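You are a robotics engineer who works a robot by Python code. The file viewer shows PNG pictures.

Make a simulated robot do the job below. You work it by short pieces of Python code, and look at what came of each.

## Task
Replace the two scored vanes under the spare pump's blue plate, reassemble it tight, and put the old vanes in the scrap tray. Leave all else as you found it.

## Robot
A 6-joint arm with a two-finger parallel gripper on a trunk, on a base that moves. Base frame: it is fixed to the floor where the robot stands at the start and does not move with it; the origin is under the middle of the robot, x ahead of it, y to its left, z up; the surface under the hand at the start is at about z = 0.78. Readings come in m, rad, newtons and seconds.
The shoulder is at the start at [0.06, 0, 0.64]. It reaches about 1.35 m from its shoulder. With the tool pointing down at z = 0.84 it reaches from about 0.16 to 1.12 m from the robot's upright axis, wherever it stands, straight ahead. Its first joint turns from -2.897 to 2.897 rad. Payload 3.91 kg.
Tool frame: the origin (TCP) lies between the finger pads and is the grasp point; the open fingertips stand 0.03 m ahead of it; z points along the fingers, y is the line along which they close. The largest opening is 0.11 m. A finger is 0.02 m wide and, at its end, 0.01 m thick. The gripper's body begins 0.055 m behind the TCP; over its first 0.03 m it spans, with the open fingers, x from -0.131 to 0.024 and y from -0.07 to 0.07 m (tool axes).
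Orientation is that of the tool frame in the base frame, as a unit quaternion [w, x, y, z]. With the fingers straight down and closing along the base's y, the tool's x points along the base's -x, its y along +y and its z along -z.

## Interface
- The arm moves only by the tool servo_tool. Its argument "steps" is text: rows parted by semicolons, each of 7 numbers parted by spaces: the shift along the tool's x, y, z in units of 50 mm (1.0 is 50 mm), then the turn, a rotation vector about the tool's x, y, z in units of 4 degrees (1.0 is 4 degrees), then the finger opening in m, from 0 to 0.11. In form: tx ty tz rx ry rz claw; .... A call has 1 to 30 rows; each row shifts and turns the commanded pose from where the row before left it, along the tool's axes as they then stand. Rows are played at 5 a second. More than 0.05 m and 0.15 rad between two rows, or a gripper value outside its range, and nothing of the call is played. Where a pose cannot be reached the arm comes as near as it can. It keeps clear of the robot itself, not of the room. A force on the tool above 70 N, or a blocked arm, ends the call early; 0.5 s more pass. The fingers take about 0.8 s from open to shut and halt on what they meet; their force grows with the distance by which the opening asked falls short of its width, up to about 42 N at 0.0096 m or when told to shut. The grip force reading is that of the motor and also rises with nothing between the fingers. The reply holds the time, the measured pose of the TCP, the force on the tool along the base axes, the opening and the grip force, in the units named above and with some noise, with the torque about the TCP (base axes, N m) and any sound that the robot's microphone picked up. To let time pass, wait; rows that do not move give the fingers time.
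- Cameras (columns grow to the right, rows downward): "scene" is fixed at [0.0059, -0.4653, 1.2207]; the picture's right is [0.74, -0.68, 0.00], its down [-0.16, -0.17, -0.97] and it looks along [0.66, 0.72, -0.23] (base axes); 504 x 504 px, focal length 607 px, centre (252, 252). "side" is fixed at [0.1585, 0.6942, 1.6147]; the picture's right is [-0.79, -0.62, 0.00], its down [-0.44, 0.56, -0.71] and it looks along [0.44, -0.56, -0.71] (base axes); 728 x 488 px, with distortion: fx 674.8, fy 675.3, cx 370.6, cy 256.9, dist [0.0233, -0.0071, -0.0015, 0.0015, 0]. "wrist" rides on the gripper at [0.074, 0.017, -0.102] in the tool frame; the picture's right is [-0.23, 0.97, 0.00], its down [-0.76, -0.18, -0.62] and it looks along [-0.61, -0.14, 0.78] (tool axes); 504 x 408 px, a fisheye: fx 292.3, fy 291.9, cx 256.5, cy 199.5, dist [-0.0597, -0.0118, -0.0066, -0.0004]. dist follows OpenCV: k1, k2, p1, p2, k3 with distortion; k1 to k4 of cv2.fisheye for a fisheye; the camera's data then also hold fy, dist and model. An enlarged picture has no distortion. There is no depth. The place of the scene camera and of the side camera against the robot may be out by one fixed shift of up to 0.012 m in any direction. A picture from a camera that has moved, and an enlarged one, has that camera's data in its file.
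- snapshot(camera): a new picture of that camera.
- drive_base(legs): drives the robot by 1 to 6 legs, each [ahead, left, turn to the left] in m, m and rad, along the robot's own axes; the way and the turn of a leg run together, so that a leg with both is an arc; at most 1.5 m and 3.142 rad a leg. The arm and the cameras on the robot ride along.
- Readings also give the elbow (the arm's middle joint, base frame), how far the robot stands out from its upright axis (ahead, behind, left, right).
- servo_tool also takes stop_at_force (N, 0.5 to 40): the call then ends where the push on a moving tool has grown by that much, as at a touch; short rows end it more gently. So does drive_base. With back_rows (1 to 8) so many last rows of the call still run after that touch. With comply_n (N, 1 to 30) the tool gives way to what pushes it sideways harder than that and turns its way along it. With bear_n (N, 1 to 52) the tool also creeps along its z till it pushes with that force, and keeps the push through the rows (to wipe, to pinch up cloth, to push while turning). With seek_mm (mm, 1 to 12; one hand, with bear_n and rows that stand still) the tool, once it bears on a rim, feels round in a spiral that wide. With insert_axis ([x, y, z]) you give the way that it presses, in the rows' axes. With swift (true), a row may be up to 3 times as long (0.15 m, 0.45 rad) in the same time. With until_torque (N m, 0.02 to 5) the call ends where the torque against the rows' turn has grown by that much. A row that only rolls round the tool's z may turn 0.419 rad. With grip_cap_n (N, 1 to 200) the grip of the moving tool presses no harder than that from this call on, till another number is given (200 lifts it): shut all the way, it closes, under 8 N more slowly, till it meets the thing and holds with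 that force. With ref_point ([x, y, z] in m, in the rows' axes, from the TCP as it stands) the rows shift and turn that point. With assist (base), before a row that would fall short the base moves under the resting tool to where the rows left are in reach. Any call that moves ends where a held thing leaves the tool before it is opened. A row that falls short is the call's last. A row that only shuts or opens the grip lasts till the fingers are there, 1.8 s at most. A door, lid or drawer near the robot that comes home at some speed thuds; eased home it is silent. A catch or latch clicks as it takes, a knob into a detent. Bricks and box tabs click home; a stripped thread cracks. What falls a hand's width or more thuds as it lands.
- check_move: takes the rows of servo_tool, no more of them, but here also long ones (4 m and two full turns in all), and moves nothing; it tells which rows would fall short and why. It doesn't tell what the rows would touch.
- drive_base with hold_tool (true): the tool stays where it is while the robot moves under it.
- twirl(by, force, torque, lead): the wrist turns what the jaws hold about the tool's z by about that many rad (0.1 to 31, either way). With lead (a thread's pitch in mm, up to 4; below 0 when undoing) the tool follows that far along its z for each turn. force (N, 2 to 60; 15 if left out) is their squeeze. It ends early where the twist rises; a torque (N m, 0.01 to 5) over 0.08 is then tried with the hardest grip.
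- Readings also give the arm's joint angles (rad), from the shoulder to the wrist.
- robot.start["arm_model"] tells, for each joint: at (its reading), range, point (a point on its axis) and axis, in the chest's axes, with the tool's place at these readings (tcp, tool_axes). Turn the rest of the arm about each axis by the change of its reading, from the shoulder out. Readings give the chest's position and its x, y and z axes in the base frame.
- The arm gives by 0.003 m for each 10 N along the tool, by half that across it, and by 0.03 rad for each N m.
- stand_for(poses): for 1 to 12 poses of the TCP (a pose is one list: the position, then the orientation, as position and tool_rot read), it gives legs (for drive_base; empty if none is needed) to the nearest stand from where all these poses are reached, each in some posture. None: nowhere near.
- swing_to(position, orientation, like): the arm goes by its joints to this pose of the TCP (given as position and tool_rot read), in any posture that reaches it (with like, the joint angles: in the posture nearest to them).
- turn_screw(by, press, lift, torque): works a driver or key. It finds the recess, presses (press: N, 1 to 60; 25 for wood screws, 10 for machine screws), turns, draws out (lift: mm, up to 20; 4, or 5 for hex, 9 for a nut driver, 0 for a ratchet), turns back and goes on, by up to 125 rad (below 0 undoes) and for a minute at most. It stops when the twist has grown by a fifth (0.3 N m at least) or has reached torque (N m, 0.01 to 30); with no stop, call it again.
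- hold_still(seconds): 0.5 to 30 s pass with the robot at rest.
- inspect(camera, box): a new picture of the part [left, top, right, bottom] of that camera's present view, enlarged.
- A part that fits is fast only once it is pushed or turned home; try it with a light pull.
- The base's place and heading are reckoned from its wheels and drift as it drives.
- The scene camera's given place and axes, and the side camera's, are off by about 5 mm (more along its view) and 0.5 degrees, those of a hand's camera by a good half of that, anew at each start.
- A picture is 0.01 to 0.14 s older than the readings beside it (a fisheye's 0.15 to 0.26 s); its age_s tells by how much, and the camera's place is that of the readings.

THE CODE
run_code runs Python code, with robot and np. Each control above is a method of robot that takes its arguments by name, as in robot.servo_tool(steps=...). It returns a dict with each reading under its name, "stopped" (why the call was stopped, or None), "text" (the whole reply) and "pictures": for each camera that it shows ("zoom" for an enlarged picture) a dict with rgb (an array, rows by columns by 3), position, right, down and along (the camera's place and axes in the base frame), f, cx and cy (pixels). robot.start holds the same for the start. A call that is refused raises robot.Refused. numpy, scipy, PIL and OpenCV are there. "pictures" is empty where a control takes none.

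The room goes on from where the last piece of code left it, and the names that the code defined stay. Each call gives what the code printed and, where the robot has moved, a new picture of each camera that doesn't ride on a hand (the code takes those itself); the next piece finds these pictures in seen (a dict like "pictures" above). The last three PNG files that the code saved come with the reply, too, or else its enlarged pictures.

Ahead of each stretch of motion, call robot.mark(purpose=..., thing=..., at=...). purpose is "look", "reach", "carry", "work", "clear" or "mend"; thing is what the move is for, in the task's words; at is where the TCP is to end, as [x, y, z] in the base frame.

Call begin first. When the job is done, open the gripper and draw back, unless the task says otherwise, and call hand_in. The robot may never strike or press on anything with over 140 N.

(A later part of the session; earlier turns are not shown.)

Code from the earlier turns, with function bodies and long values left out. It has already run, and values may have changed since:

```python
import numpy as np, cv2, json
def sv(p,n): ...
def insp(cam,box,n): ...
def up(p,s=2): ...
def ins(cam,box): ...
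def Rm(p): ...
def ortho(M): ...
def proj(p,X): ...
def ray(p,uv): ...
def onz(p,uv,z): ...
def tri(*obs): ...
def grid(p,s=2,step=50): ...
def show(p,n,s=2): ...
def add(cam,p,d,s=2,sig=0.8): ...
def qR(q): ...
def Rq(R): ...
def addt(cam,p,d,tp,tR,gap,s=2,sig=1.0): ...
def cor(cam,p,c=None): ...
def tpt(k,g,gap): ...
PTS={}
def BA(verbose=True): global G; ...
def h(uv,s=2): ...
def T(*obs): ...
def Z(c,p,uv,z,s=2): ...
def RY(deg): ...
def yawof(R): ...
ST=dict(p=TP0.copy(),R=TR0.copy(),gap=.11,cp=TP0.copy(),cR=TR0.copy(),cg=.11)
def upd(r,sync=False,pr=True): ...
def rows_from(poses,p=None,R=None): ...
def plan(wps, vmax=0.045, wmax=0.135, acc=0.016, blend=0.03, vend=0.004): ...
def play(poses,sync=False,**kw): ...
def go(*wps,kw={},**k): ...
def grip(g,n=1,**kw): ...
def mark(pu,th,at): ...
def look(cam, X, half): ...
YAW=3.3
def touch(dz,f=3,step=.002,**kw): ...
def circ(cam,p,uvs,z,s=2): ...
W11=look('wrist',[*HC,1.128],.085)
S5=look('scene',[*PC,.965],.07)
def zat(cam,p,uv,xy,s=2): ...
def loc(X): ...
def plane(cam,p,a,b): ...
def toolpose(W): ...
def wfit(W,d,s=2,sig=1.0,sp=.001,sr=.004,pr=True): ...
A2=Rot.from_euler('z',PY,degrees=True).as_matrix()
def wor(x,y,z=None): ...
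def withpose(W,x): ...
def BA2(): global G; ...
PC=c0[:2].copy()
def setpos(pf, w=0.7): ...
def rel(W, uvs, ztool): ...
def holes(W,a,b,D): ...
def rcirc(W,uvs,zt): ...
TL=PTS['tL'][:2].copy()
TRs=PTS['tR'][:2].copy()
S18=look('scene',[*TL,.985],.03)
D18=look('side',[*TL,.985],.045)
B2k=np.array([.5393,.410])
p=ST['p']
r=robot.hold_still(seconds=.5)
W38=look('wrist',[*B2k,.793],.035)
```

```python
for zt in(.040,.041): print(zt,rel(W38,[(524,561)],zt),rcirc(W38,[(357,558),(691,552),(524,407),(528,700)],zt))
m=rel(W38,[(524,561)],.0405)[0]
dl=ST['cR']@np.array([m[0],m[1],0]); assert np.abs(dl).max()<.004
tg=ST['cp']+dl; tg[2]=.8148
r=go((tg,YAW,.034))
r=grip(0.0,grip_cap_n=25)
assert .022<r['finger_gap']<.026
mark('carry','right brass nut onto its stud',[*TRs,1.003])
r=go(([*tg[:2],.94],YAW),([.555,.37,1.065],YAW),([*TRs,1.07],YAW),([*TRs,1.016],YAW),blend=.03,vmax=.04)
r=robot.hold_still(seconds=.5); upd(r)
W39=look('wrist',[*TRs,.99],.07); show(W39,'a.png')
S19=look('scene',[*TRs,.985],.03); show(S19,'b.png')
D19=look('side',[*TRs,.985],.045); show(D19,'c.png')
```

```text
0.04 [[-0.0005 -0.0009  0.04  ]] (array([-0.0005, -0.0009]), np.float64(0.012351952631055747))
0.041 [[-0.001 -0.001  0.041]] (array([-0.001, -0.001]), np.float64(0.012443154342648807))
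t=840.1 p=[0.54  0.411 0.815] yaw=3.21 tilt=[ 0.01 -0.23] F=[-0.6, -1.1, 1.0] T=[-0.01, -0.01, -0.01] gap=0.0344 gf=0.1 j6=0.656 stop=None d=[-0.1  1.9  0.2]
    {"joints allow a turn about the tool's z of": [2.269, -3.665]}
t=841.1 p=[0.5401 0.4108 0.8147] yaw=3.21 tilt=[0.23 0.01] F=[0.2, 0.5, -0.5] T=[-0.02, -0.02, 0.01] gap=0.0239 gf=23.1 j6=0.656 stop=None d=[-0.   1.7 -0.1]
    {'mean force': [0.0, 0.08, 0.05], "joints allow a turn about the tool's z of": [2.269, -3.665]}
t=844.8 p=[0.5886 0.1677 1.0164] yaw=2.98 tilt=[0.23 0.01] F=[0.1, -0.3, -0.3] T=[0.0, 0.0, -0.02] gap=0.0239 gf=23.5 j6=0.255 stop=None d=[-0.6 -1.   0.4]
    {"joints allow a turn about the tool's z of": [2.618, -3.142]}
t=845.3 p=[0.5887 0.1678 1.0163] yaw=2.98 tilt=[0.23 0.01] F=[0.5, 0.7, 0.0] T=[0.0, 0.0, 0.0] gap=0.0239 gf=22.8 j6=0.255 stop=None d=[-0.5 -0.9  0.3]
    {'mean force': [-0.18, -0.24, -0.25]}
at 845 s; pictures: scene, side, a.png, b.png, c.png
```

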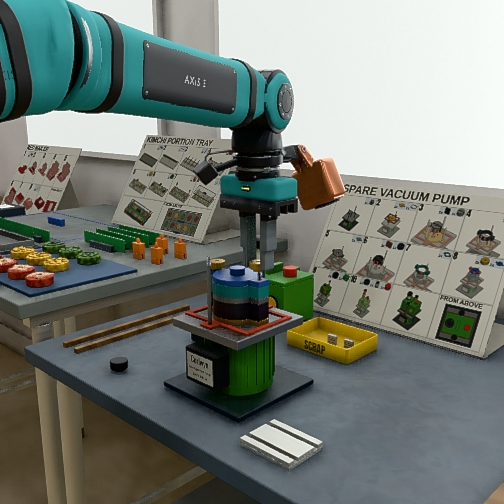

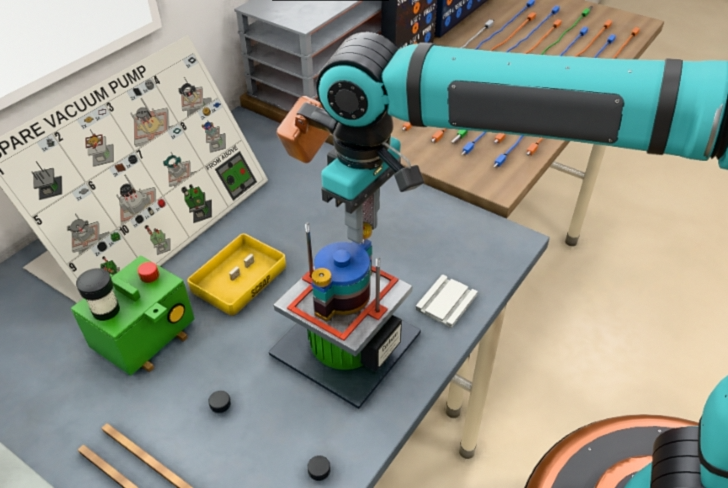

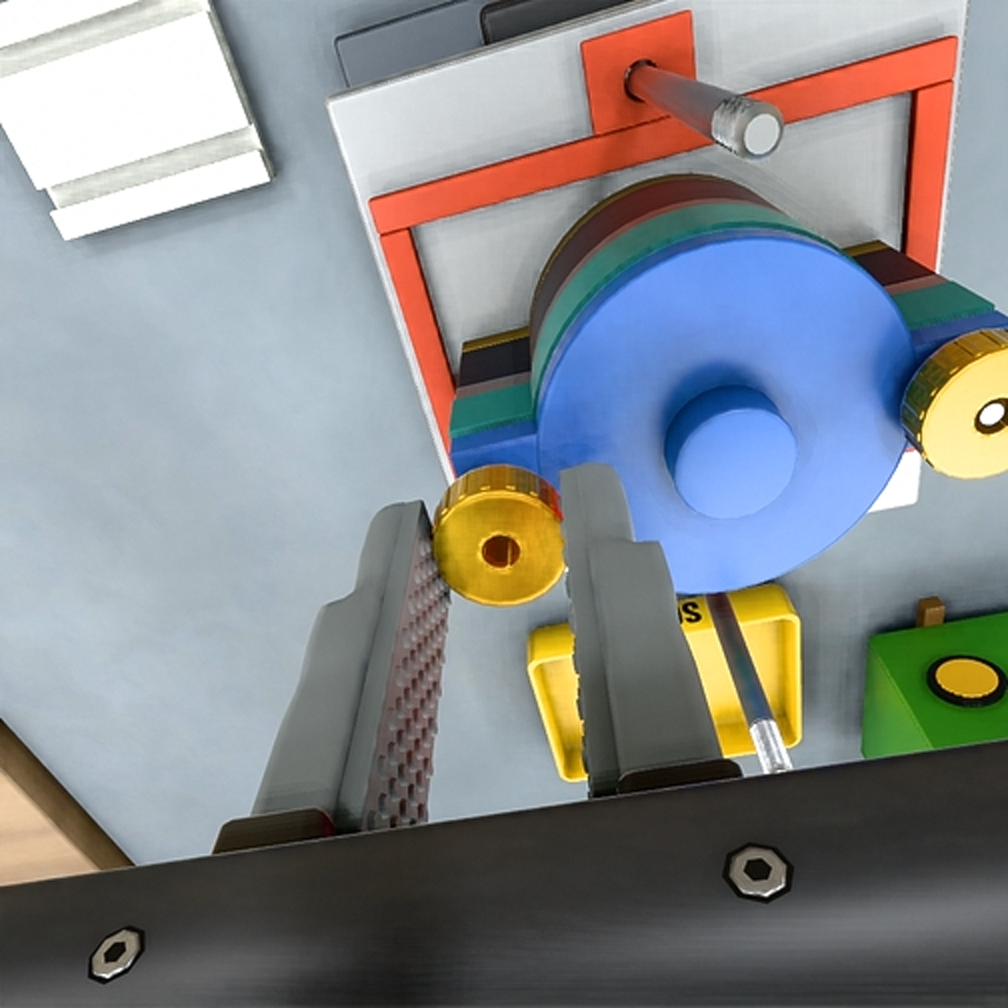

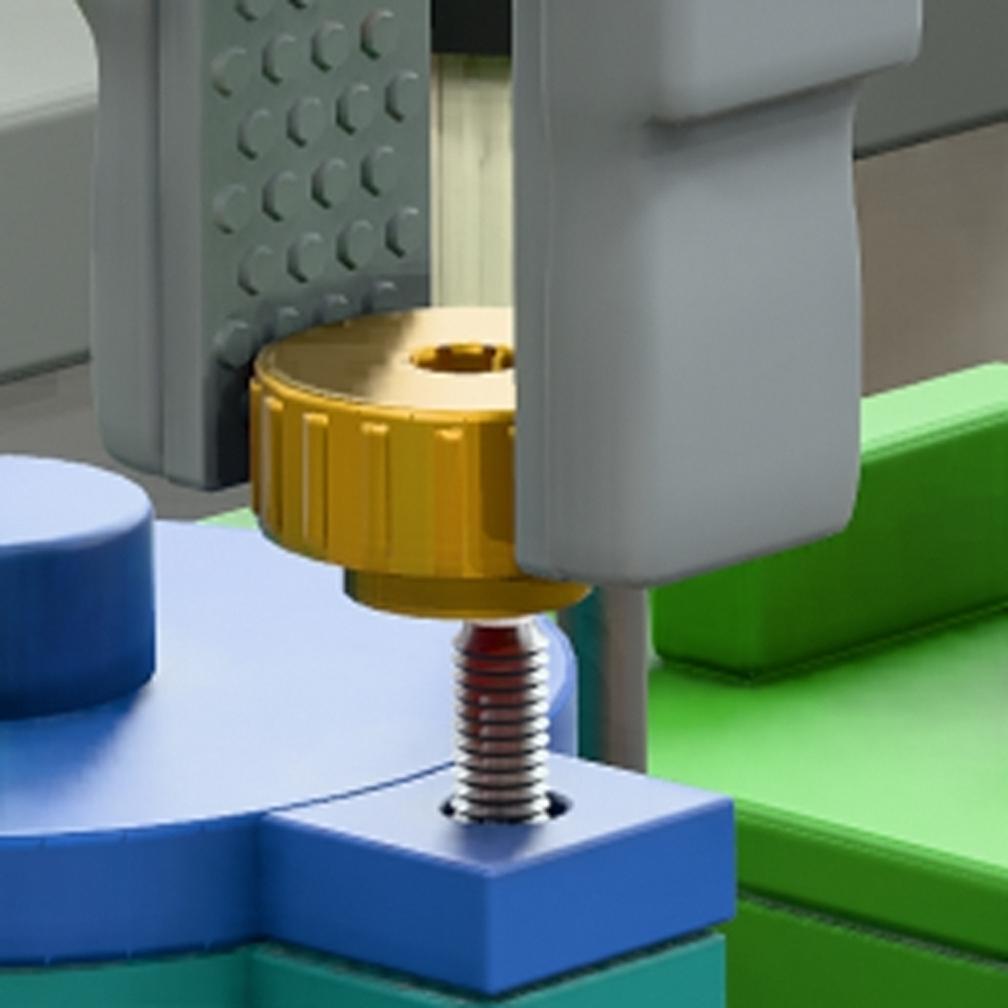

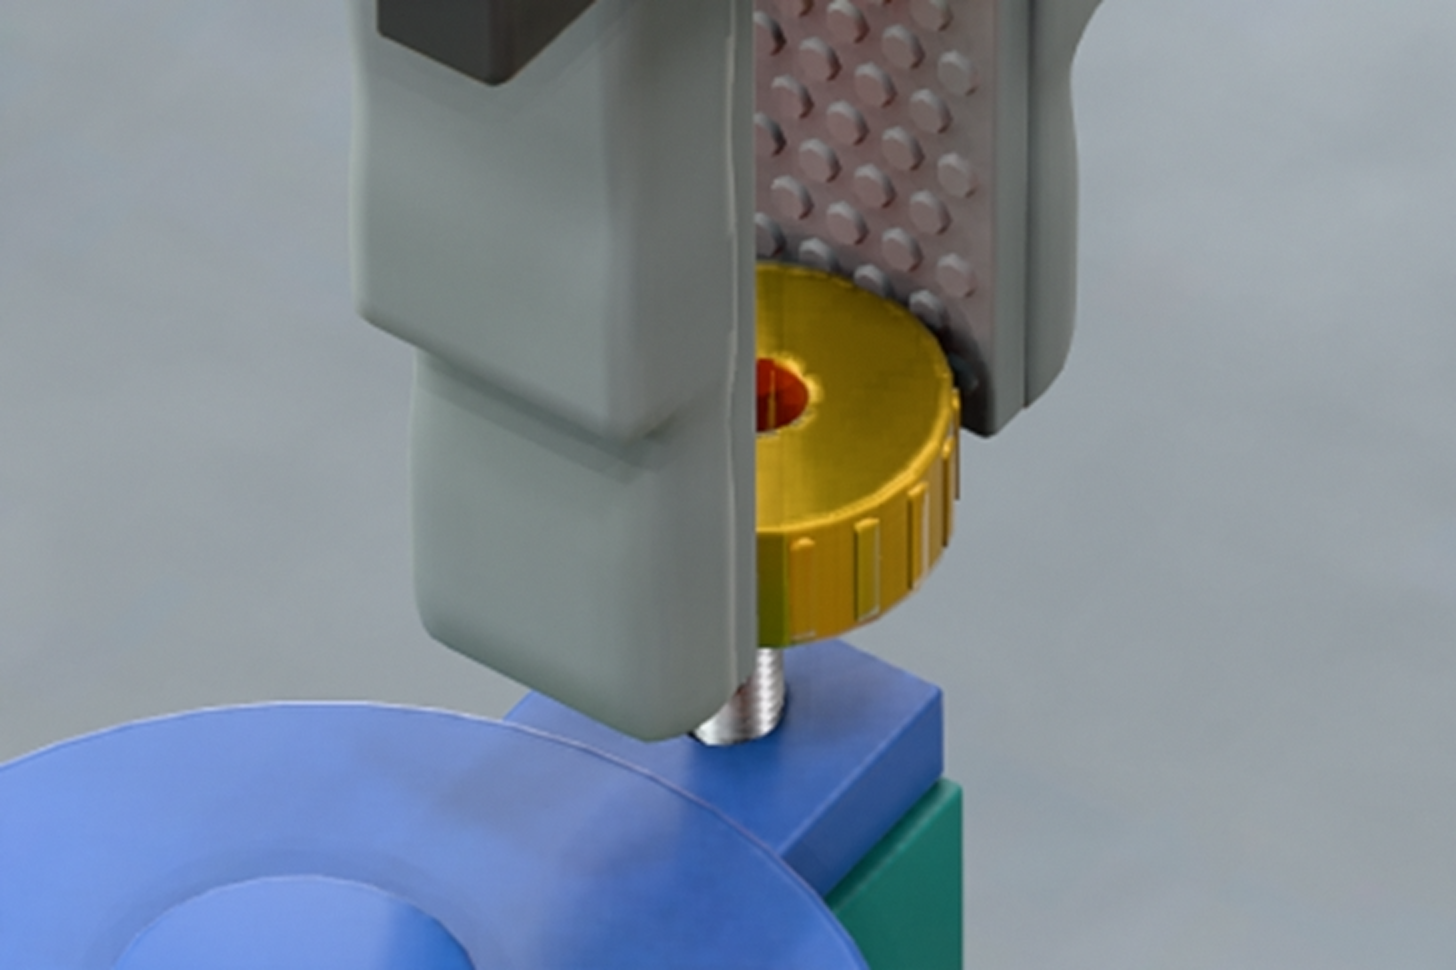

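```python
X,e=T(('scene',S19,(466,358),2),('side',D19,(755,395),2)); print(loc(X),e,loc(PTS['tR']))
print(rel(W39,[(499,551)],.0205))
dl=(PTS['tR']-X)*.9; dl[2]=0; print(dl)
assert np.abs(dl).max()<.004
p=ST['cp'].copy()+dl
r=play([(p+np.array([0,0,dz]),ST['cR'],0) for dz in [0,-.0005]+list(-.0005-.002*np.arange(1,9))],stop_at_force=5)
S19=look('scene',[*TRs,.985],.03); show(S19,'b.png',1)
D19=look('side',[*TRs,.985],.045); show(D19,'c.png',1)
```

```text
[ -2.1 -45.  994.3] [0.0, 0.0] [  0.  -45.8 978.3]
[[ 0.0013 -0.0002  0.0205]]
[ 0.002  -0.0006  0.    ]
t=847.8 p=[0.5898 0.1682 1.0056] yaw=3.21 tilt=[0.23 0.01] F=[-1.0, 1.4, 1.0] T=[-0.02, 0.03, 0.01] gap=0.0239 gf=23.3 j6=0.251 stop=stopped in row 10: the force on the tool changed by as much as was asked; the commanded pose now lies on the row's line, as far along as the tool got d=[0. 0. 0.]
    {"joints allow a turn about the tool's z of": [2.618, -3.142], 'stopped in row 10': "the force on the tool changed by as much as was asked; the commanded pose now lies on the row's line, as far along as the tool got"}
at 848 s; pictures: scene, side, b.png, c.png
```

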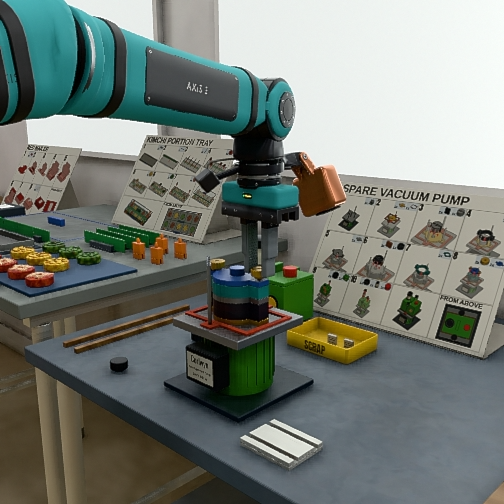

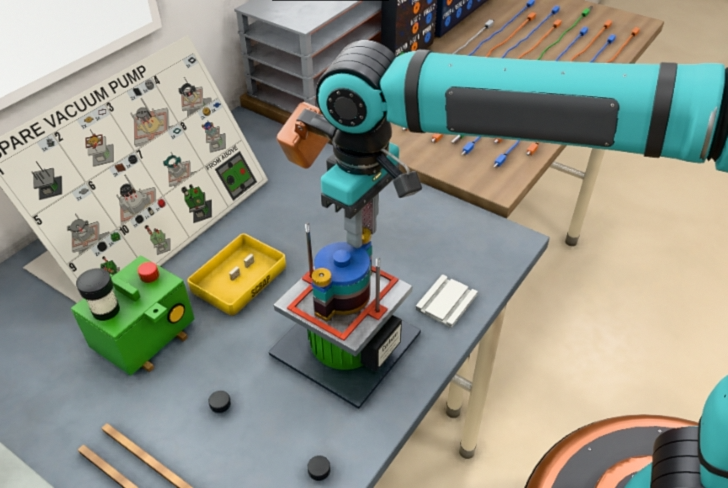

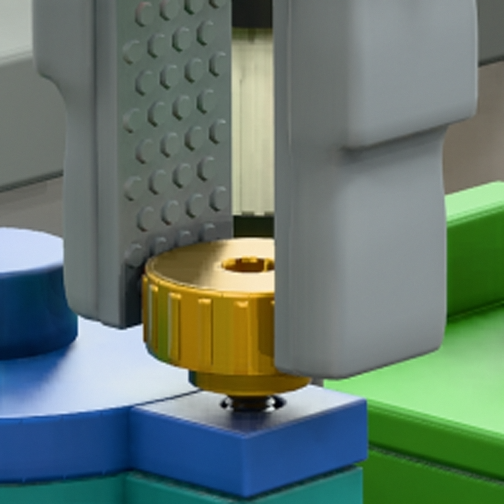

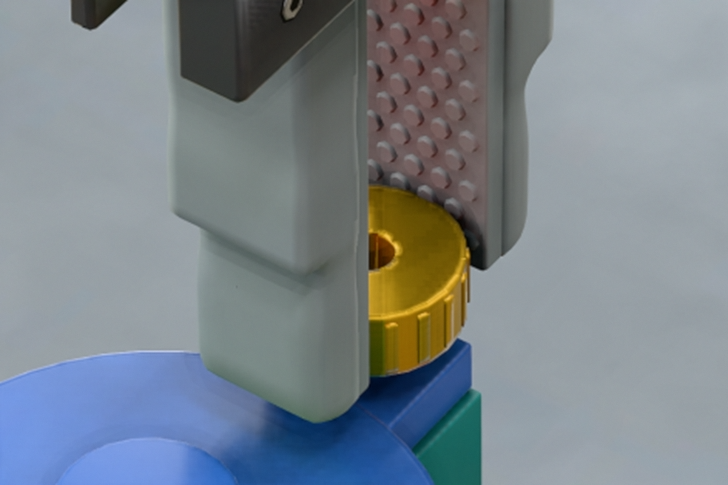

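```python
print(zat('scene',S19,(249,264),TRs,1))
mark('work','right brass nut, screwed tight',[*TRs,1.0])
r=robot.twirl(by=31,force=15,torque=.6,lead=1.0); upd(r,sync=True)
S19=look('scene',[*TRs,.985],.03); show(S19,'b.png',1)
```

```text
0.9836
t=906.9 p=[0.5891 0.1667 1.0026] yaw=-126.61 tilt=[-0.1  -0.56] F=[-0.1, 0.0, -0.3] T=[0.0, 0.0, 0.0] gap=0.0385 gf=0.0 j6=2.52 stop=None d=[0. 0. 0.]
    {'mean force': [-0.34, 0.01, -0.47], 'fingers rolled': 17.977, 'strokes': 7}
at 907 s; pictures: scene, side, b.png
```

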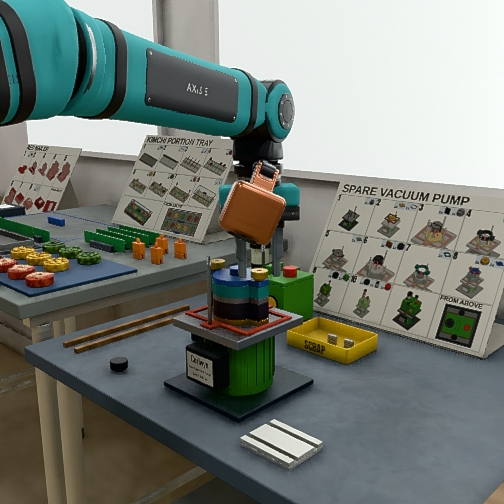

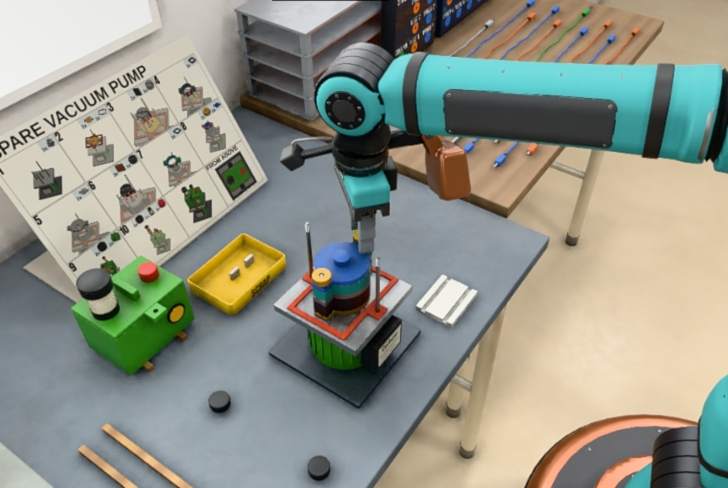

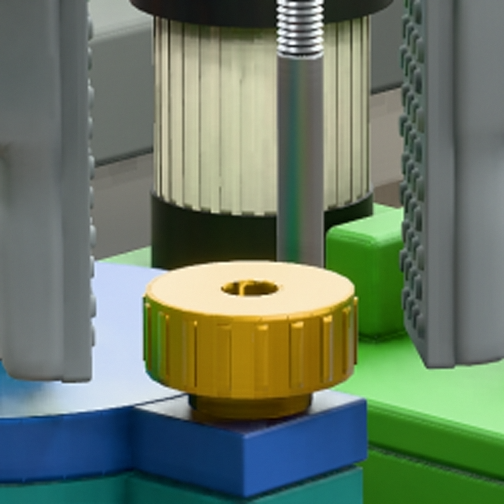

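```python
r=robot.twirl(by=14,force=15,torque=.6,lead=1.0); upd(r,sync=True)
S20=look('scene',[*PC,.965],.07); show(S20,'a.png')
S19=look('scene',[*TRs,.985],.03); show(S19,'b.png',1)
```

```text
t=957.8 p=[0.59   0.1681 1.0001] yaw=-38.28 tilt=[-0.08 -0.22] F=[-0.2, -0.2, -0.4] T=[0.03, 0.02, 0.0] gap=0.0385 gf=0.0 j6=0.977 stop=it turns too hard, or the strokes slip, at about 0.42 N m d=[0. 0. 0.]
    {'mean force': [-0.3, 0.2, 0.18], 'fingers rolled': 6.929, 'strokes': 6}
at 958 s; pictures: scene, side, a.png, b.png
```

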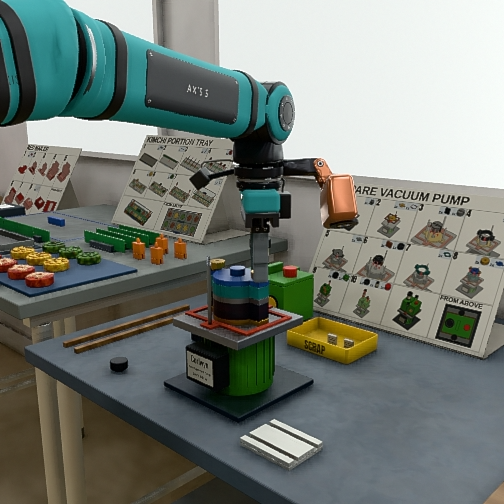

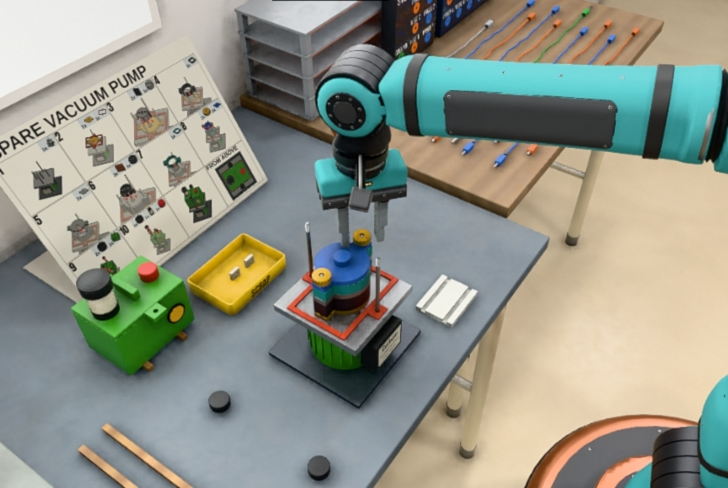

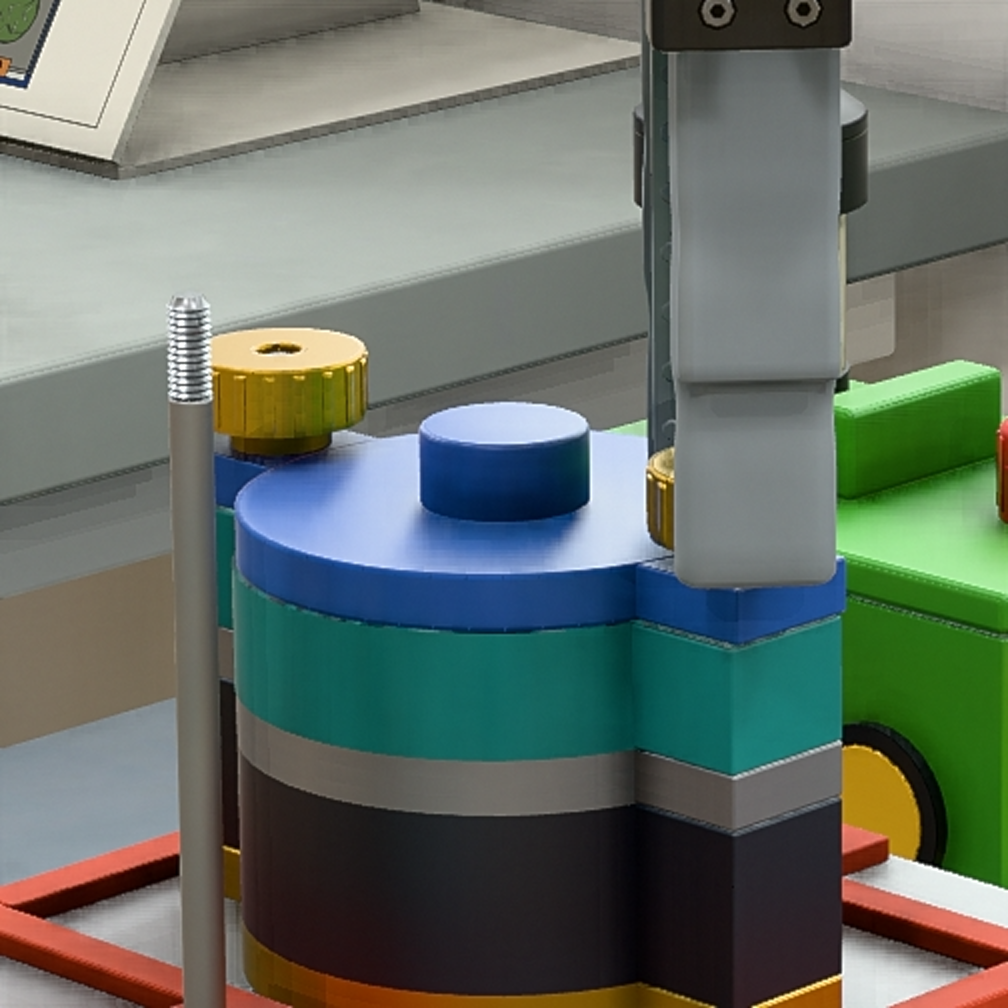

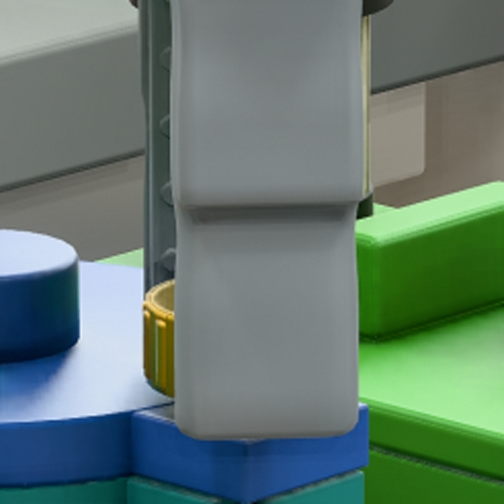

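```python
ST['cg']=.038
CBk=np.array([.8466,.3963])
mark('clear','right brass nut',[*TRs,1.04])
p=ST['p']
mark('reach','green cover handle',[*CBk,.915])
r=go(([p[0],p[1],1.06],-34),([.71,.28,1.075],35,.05),([*CBk,1.03],93.2,.06),([*CBk,.955],93.2,.06),blend=.03)
r=robot.hold_still(seconds=.5); upd(r)
W40=look('wrist',[*CBk,.88],.085); show(W40,'a.png')
S21=look('scene',[.5866,.2136,.965],.07); D21=look('side',[.5866,.2136,.965],.10)
show(S21,'b.png'); show(D21,'c.png')
```

```text
t=963.6 p=[0.8458 0.3961 0.9557] yaw=93.24 tilt=[ 0.08 -0.08] F=[-0.8, 0.1, 0.7] T=[-0.02, 0.03, -0.02] gap=0.0595 gf=0.0 j6=-1.157 stop=None d=[-0.8 -0.2  0.7]
    {"joints allow a turn about the tool's z of": [4.014, -1.745]}
t=964.1 p=[0.8456 0.3957 0.956 ] yaw=93.24 tilt=[ 0.08 -0.08] F=[0.1, 1.1, 0.0] T=[0.02, 0.02, 0.01] gap=0.0595 gf=0.1 j6=-1.159 stop=None d=[-1.  -0.6  1. ]
    {'mean force': [0.55, 0.05, -0.03]}
at 964 s; pictures: scene, side, a.png, b.png, c.png
```

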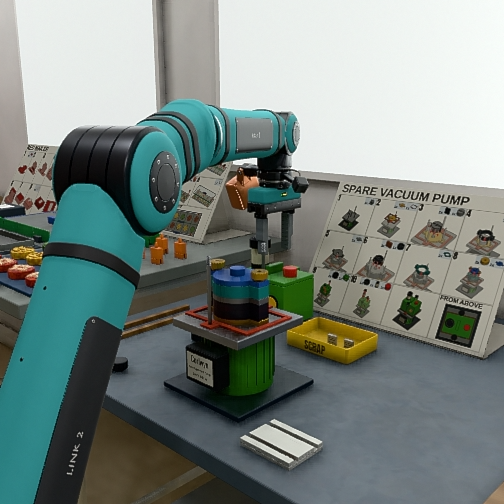

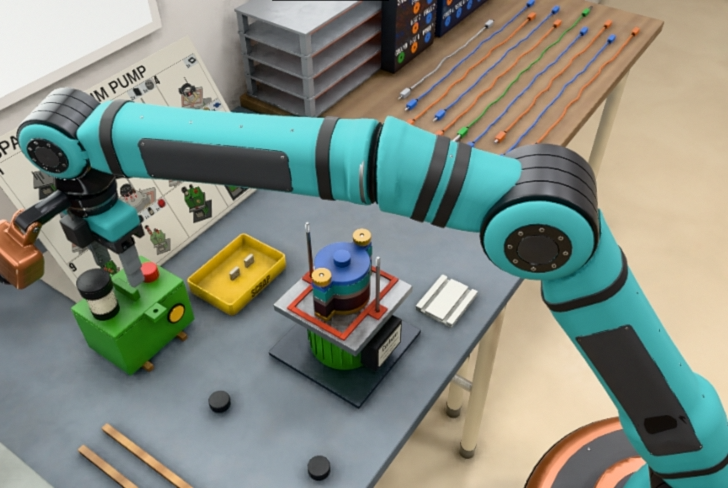

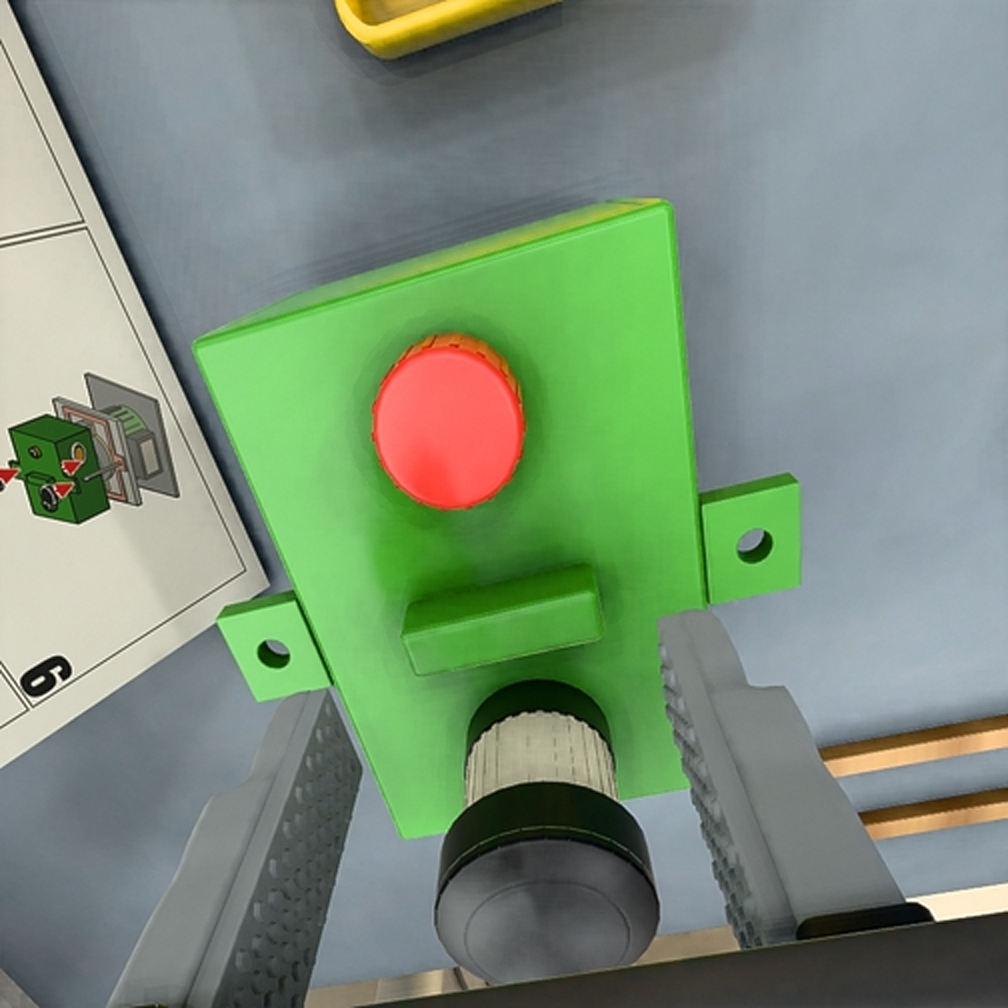

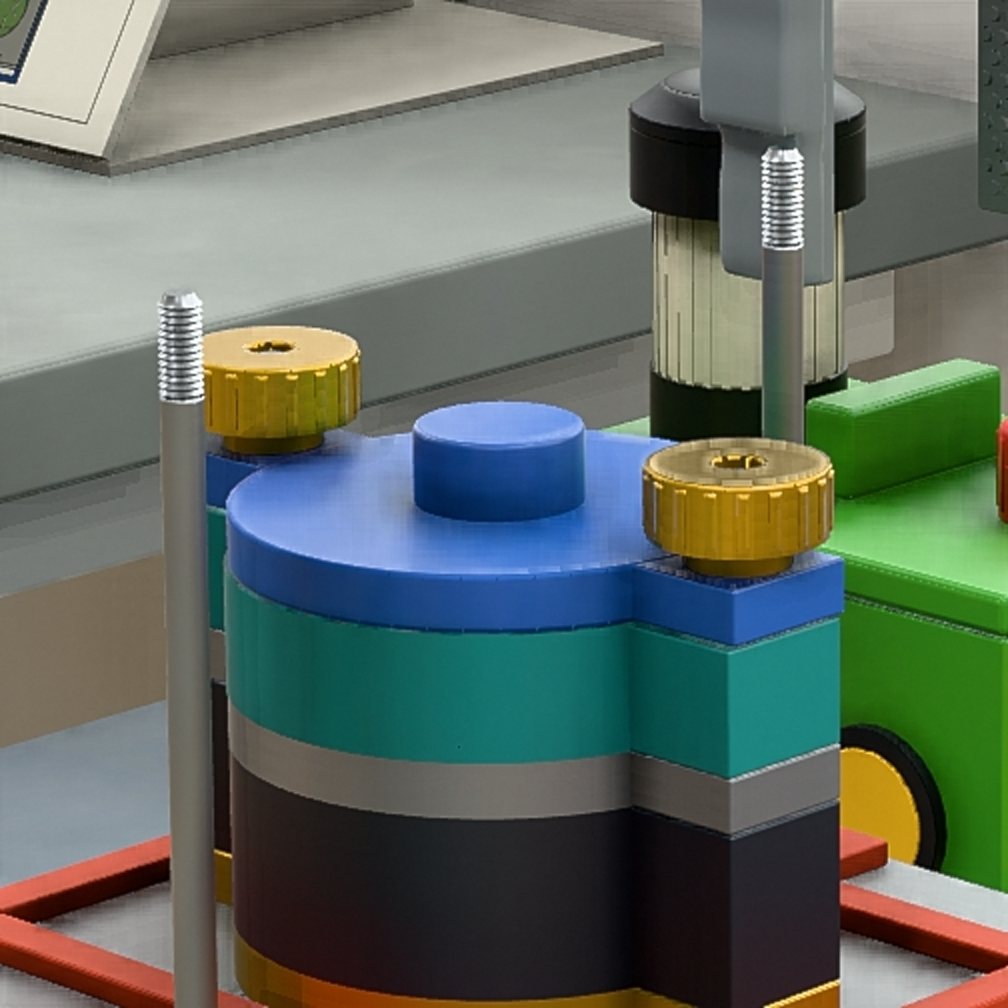

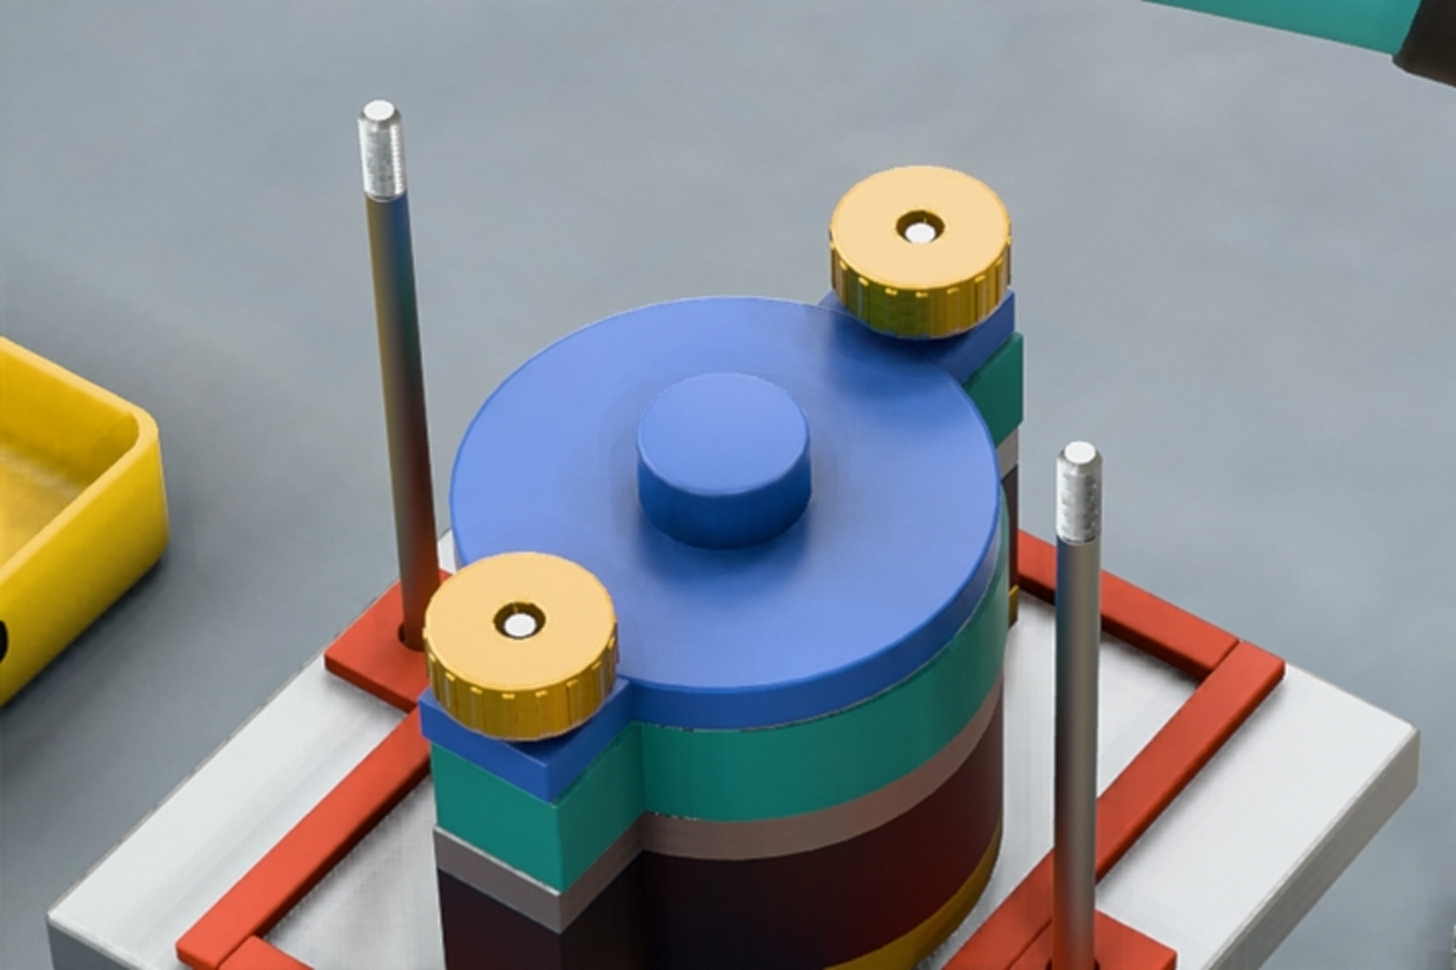

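```python
DL=np.linalg.norm(PTS['sF']-PTS['sB'])
m,an=holes(W40,(755,545),(273,653),DL); print(m,an)
m0,an0=holes(W11,(717,515),(312,601),DL); print('as carried',m0,an0)
dl=ST['cR']@(m-np.array([0,0,m0[2]+.0005])*[0,0,1]); dl[2]=-(m[2]-m0[2]); print(dl)
assert np.abs(dl[:2]).max()<.004 and abs(an-an0)<2
tg=ST['cp']+dl
r=go((tg,93.2,.058))
r=grip(0.0,grip_cap_n=200)
assert .042<r['finger_gap']<.046
mark('carry','green cover back onto the pump',[*PC,1.027])
r=go(([*tg[:2],1.04],93.2),([.71,.32,1.155],93.4),([*PC,1.155],93.4),([*PC,1.137],93.4),vmax=.035,acc=.01,blend=.05)
r=robot.hold_still(seconds=.5); upd(r)
W41=look('wrist',[*PC,1.10],.085); show(W41,'a.png')
S22=look('scene',[*PC,1.06],.10); show(S22,'b.png')
D22=look('side',[*PC,1.06],.16); show(D22,'c.png')
```

```text
[-0.0005  0.      0.0745] 0.2641056897177113
as carried [ 0.0001 -0.0004  0.0328] 0.6261265071595835
[-0.0001  0.0005 -0.0417]
t=965.6 p=[0.8471 0.3969 0.915 ] yaw=93.16 tilt=[0.32 0.17] F=[-0.6, 0.4, 0.3] T=[-0.01, -0.01, 0.0] gap=0.0586 gf=0.1 j6=-1.157 stop=None d=[0.6 0.1 1.7]
    {"joints allow a turn about the tool's z of": [4.014, -1.745]}
t=966.6 p=[0.8469 0.3967 0.9151] yaw=93.16 tilt=[0.32 0.17] F=[-1.8, -1.6, 1.9] T=[0.01, 0.44, 0.08] gap=0.044 gf=42.1 j6=-1.157 stop=None d=[ 0.4 -0.1  1.8]
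    {'mean force': [-0.41, 0.12, 0.44], "joints allow a turn about the tool's z of": [4.014, -1.745]}
t=970.9 p=[0.5852 0.2148 1.1392] yaw=93.16 tilt=[0.24 0.09] F=[0.2, 0.5, -6.5] T=[0.01, -0.01, 0.0] gap=0.044 gf=42.5 j6=-1.239 stop=None d=[-1.2  0.4  2.2]
    {"joints allow a turn about the tool's z of": [4.189, -1.745]}
t=971.4 p=[0.5852 0.2149 1.139 ] yaw=93.16 tilt=[0.24 0.09] F=[0.7, 0.2, -6.8] T=[-0.01, 0.03, 0.0] gap=0.044 gf=42.0 j6=-1.239 stop=None d=[-1.2  0.5  2. ]
    {'mean force': [0.03, 0.23, -6.77]}
at 971 s; pictures: scene, side, a.png, b.png, c.png
```

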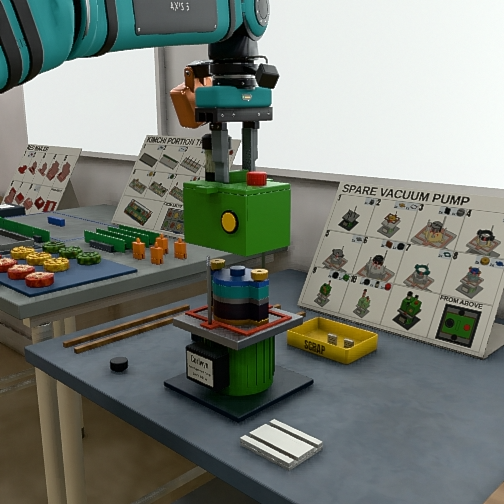

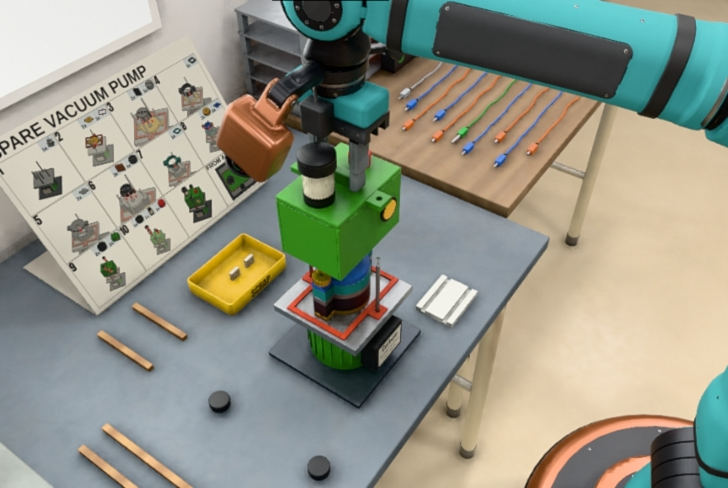

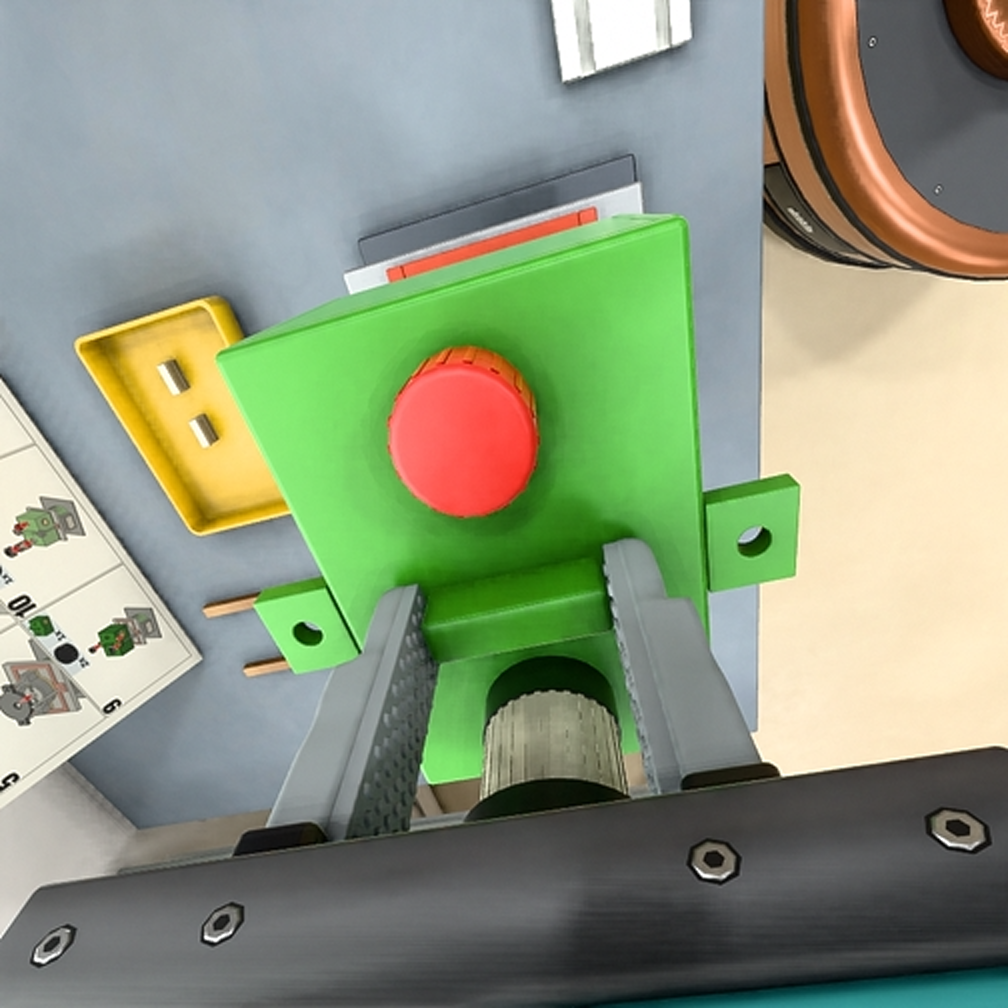

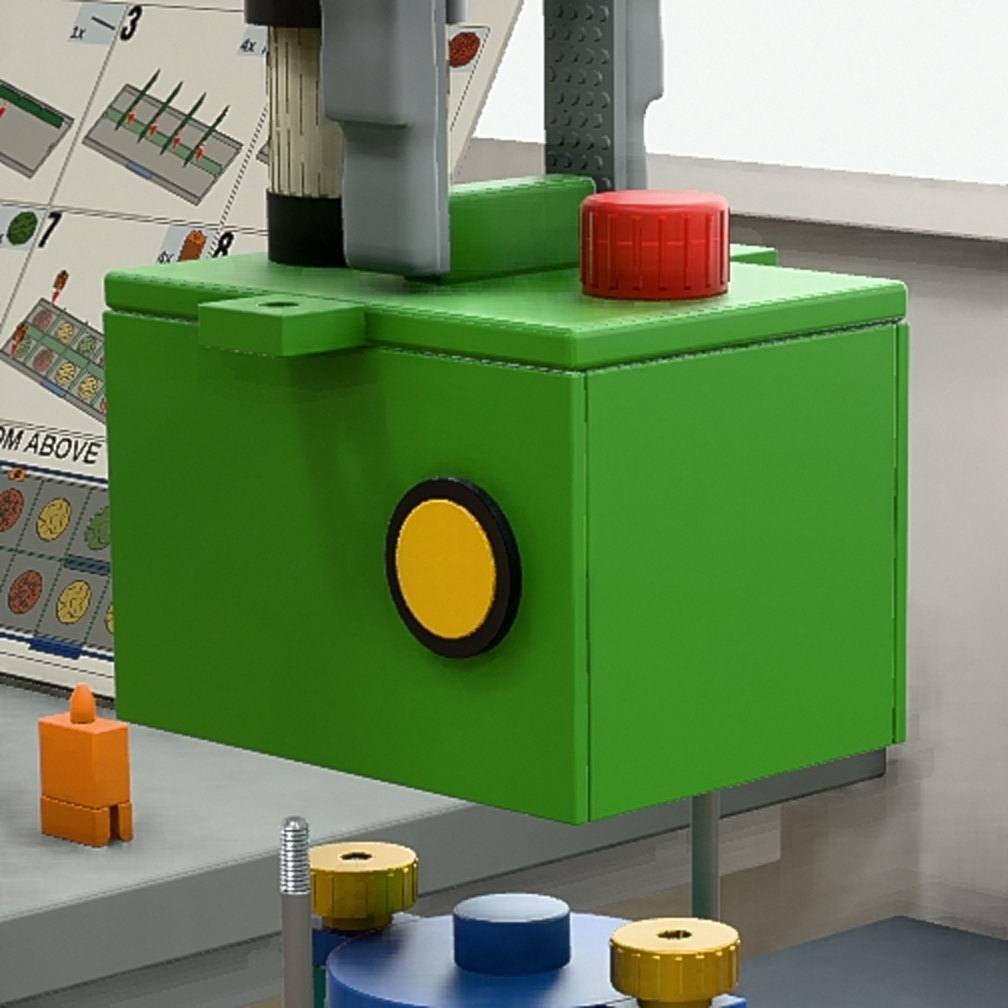

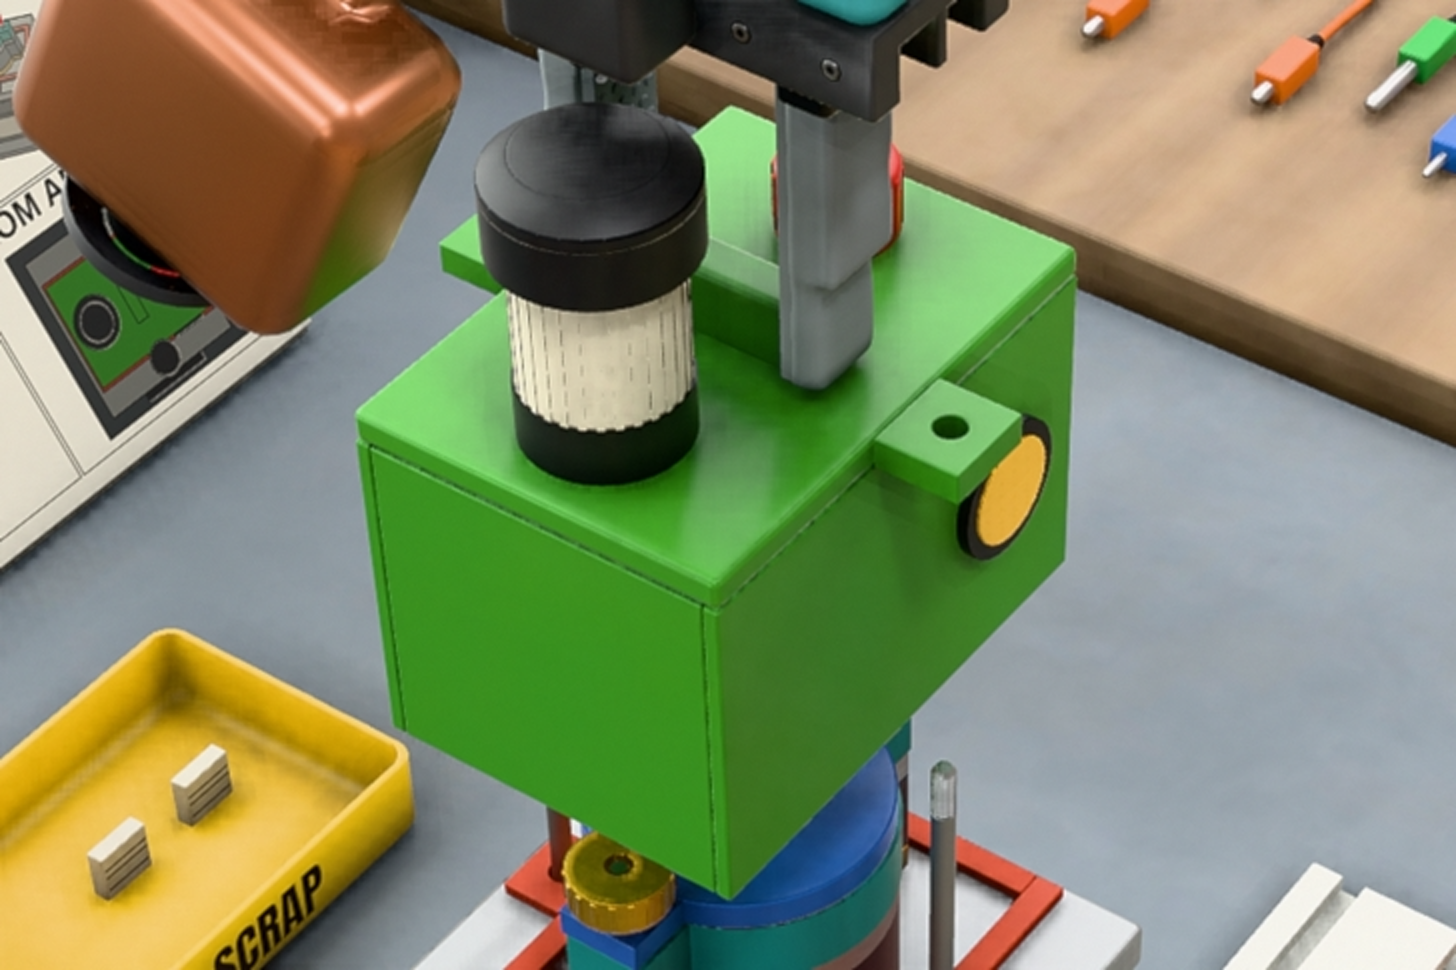

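```python
for n,a,b in [('botFR',(582,826),(1066,561)),('botFL',(115,721),(729,900)),('topFL',(105,274),(716,586)),('topFR',(578,336),(1075,251)),('topBR',(906,285),(734,105)),('hole',(280,304),(951,426))]:
    X,e=T(('scene',S22,a,2),('side',D22,b,2)); print(n,loc(X),e)
print({k:loc(PTS[k]) for k in('cFL','cFR','cBR','cBL','sF','sB')})
print(holes(W41,(755,540),(307,632),DL))
```

```text
botFR [ -46.8  -66.1 1013.4] [0.5, 0.5]
botFL [ -47.1   65.7 1013.5] [0.4, 0.4]
topFL [ -46.8   65.2 1104.1] [0.1, 0.1]
topFR [ -46.3  -65.6 1103.6] [0.4, 0.4]
topBR [  44.7  -65.4 1104.4] [0.2, 0.2]
hole [ -58.5    0.  1105.2] [0.1, 0.1]
{'cFL': array([-45.6,  65.6, 992.8]), 'cFR': array([-45.8, -64.8, 993.1]), 'cBR': array([ 45.7, -65. , 993.2]), 'cBL': array([ 45.8,  65.2, 993.6]), 'sF': array([ -57.6,    0. , 1005.6]), 'sB': array([  57.8,    0.1, 1006.1])}
(array([0.0009, 0.0002, 0.0332]), np.float64(0.13297791087894079))
at 971 s; pictures: none, as the robot has not moved
```

```python
p=ST['cp'].copy()+A2@np.array([.0008,0,0])
r=play([(p+np.array([0,0,-.087*(i+1)/18]),ST['cR'],0) for i in range(18)],stop_at_force=7)
W42=look('wrist',[*PC,1.02],.085); show(W42,'a.png')
S23=look('scene',[*PC,1.0],.075); show(S23,'b.png')
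D23=look('side',[*PC,1.0],.12); show(D23,'c.png')
```

```text
t=975.5 p=[0.5851 0.2137 1.0508] yaw=93.16 tilt=[0.24 0.09] F=[0.0, 0.5, -6.8] T=[0.01, 0.03, -0.03] gap=0.044 gf=42.2 j6=-1.239 stop=None d=[-2.1 -0.7  0.8]
    {"joints allow a turn about the tool's z of": [4.189, -1.745]}
at 976 s; pictures: scene, side, a.png, b.png, c.png
```

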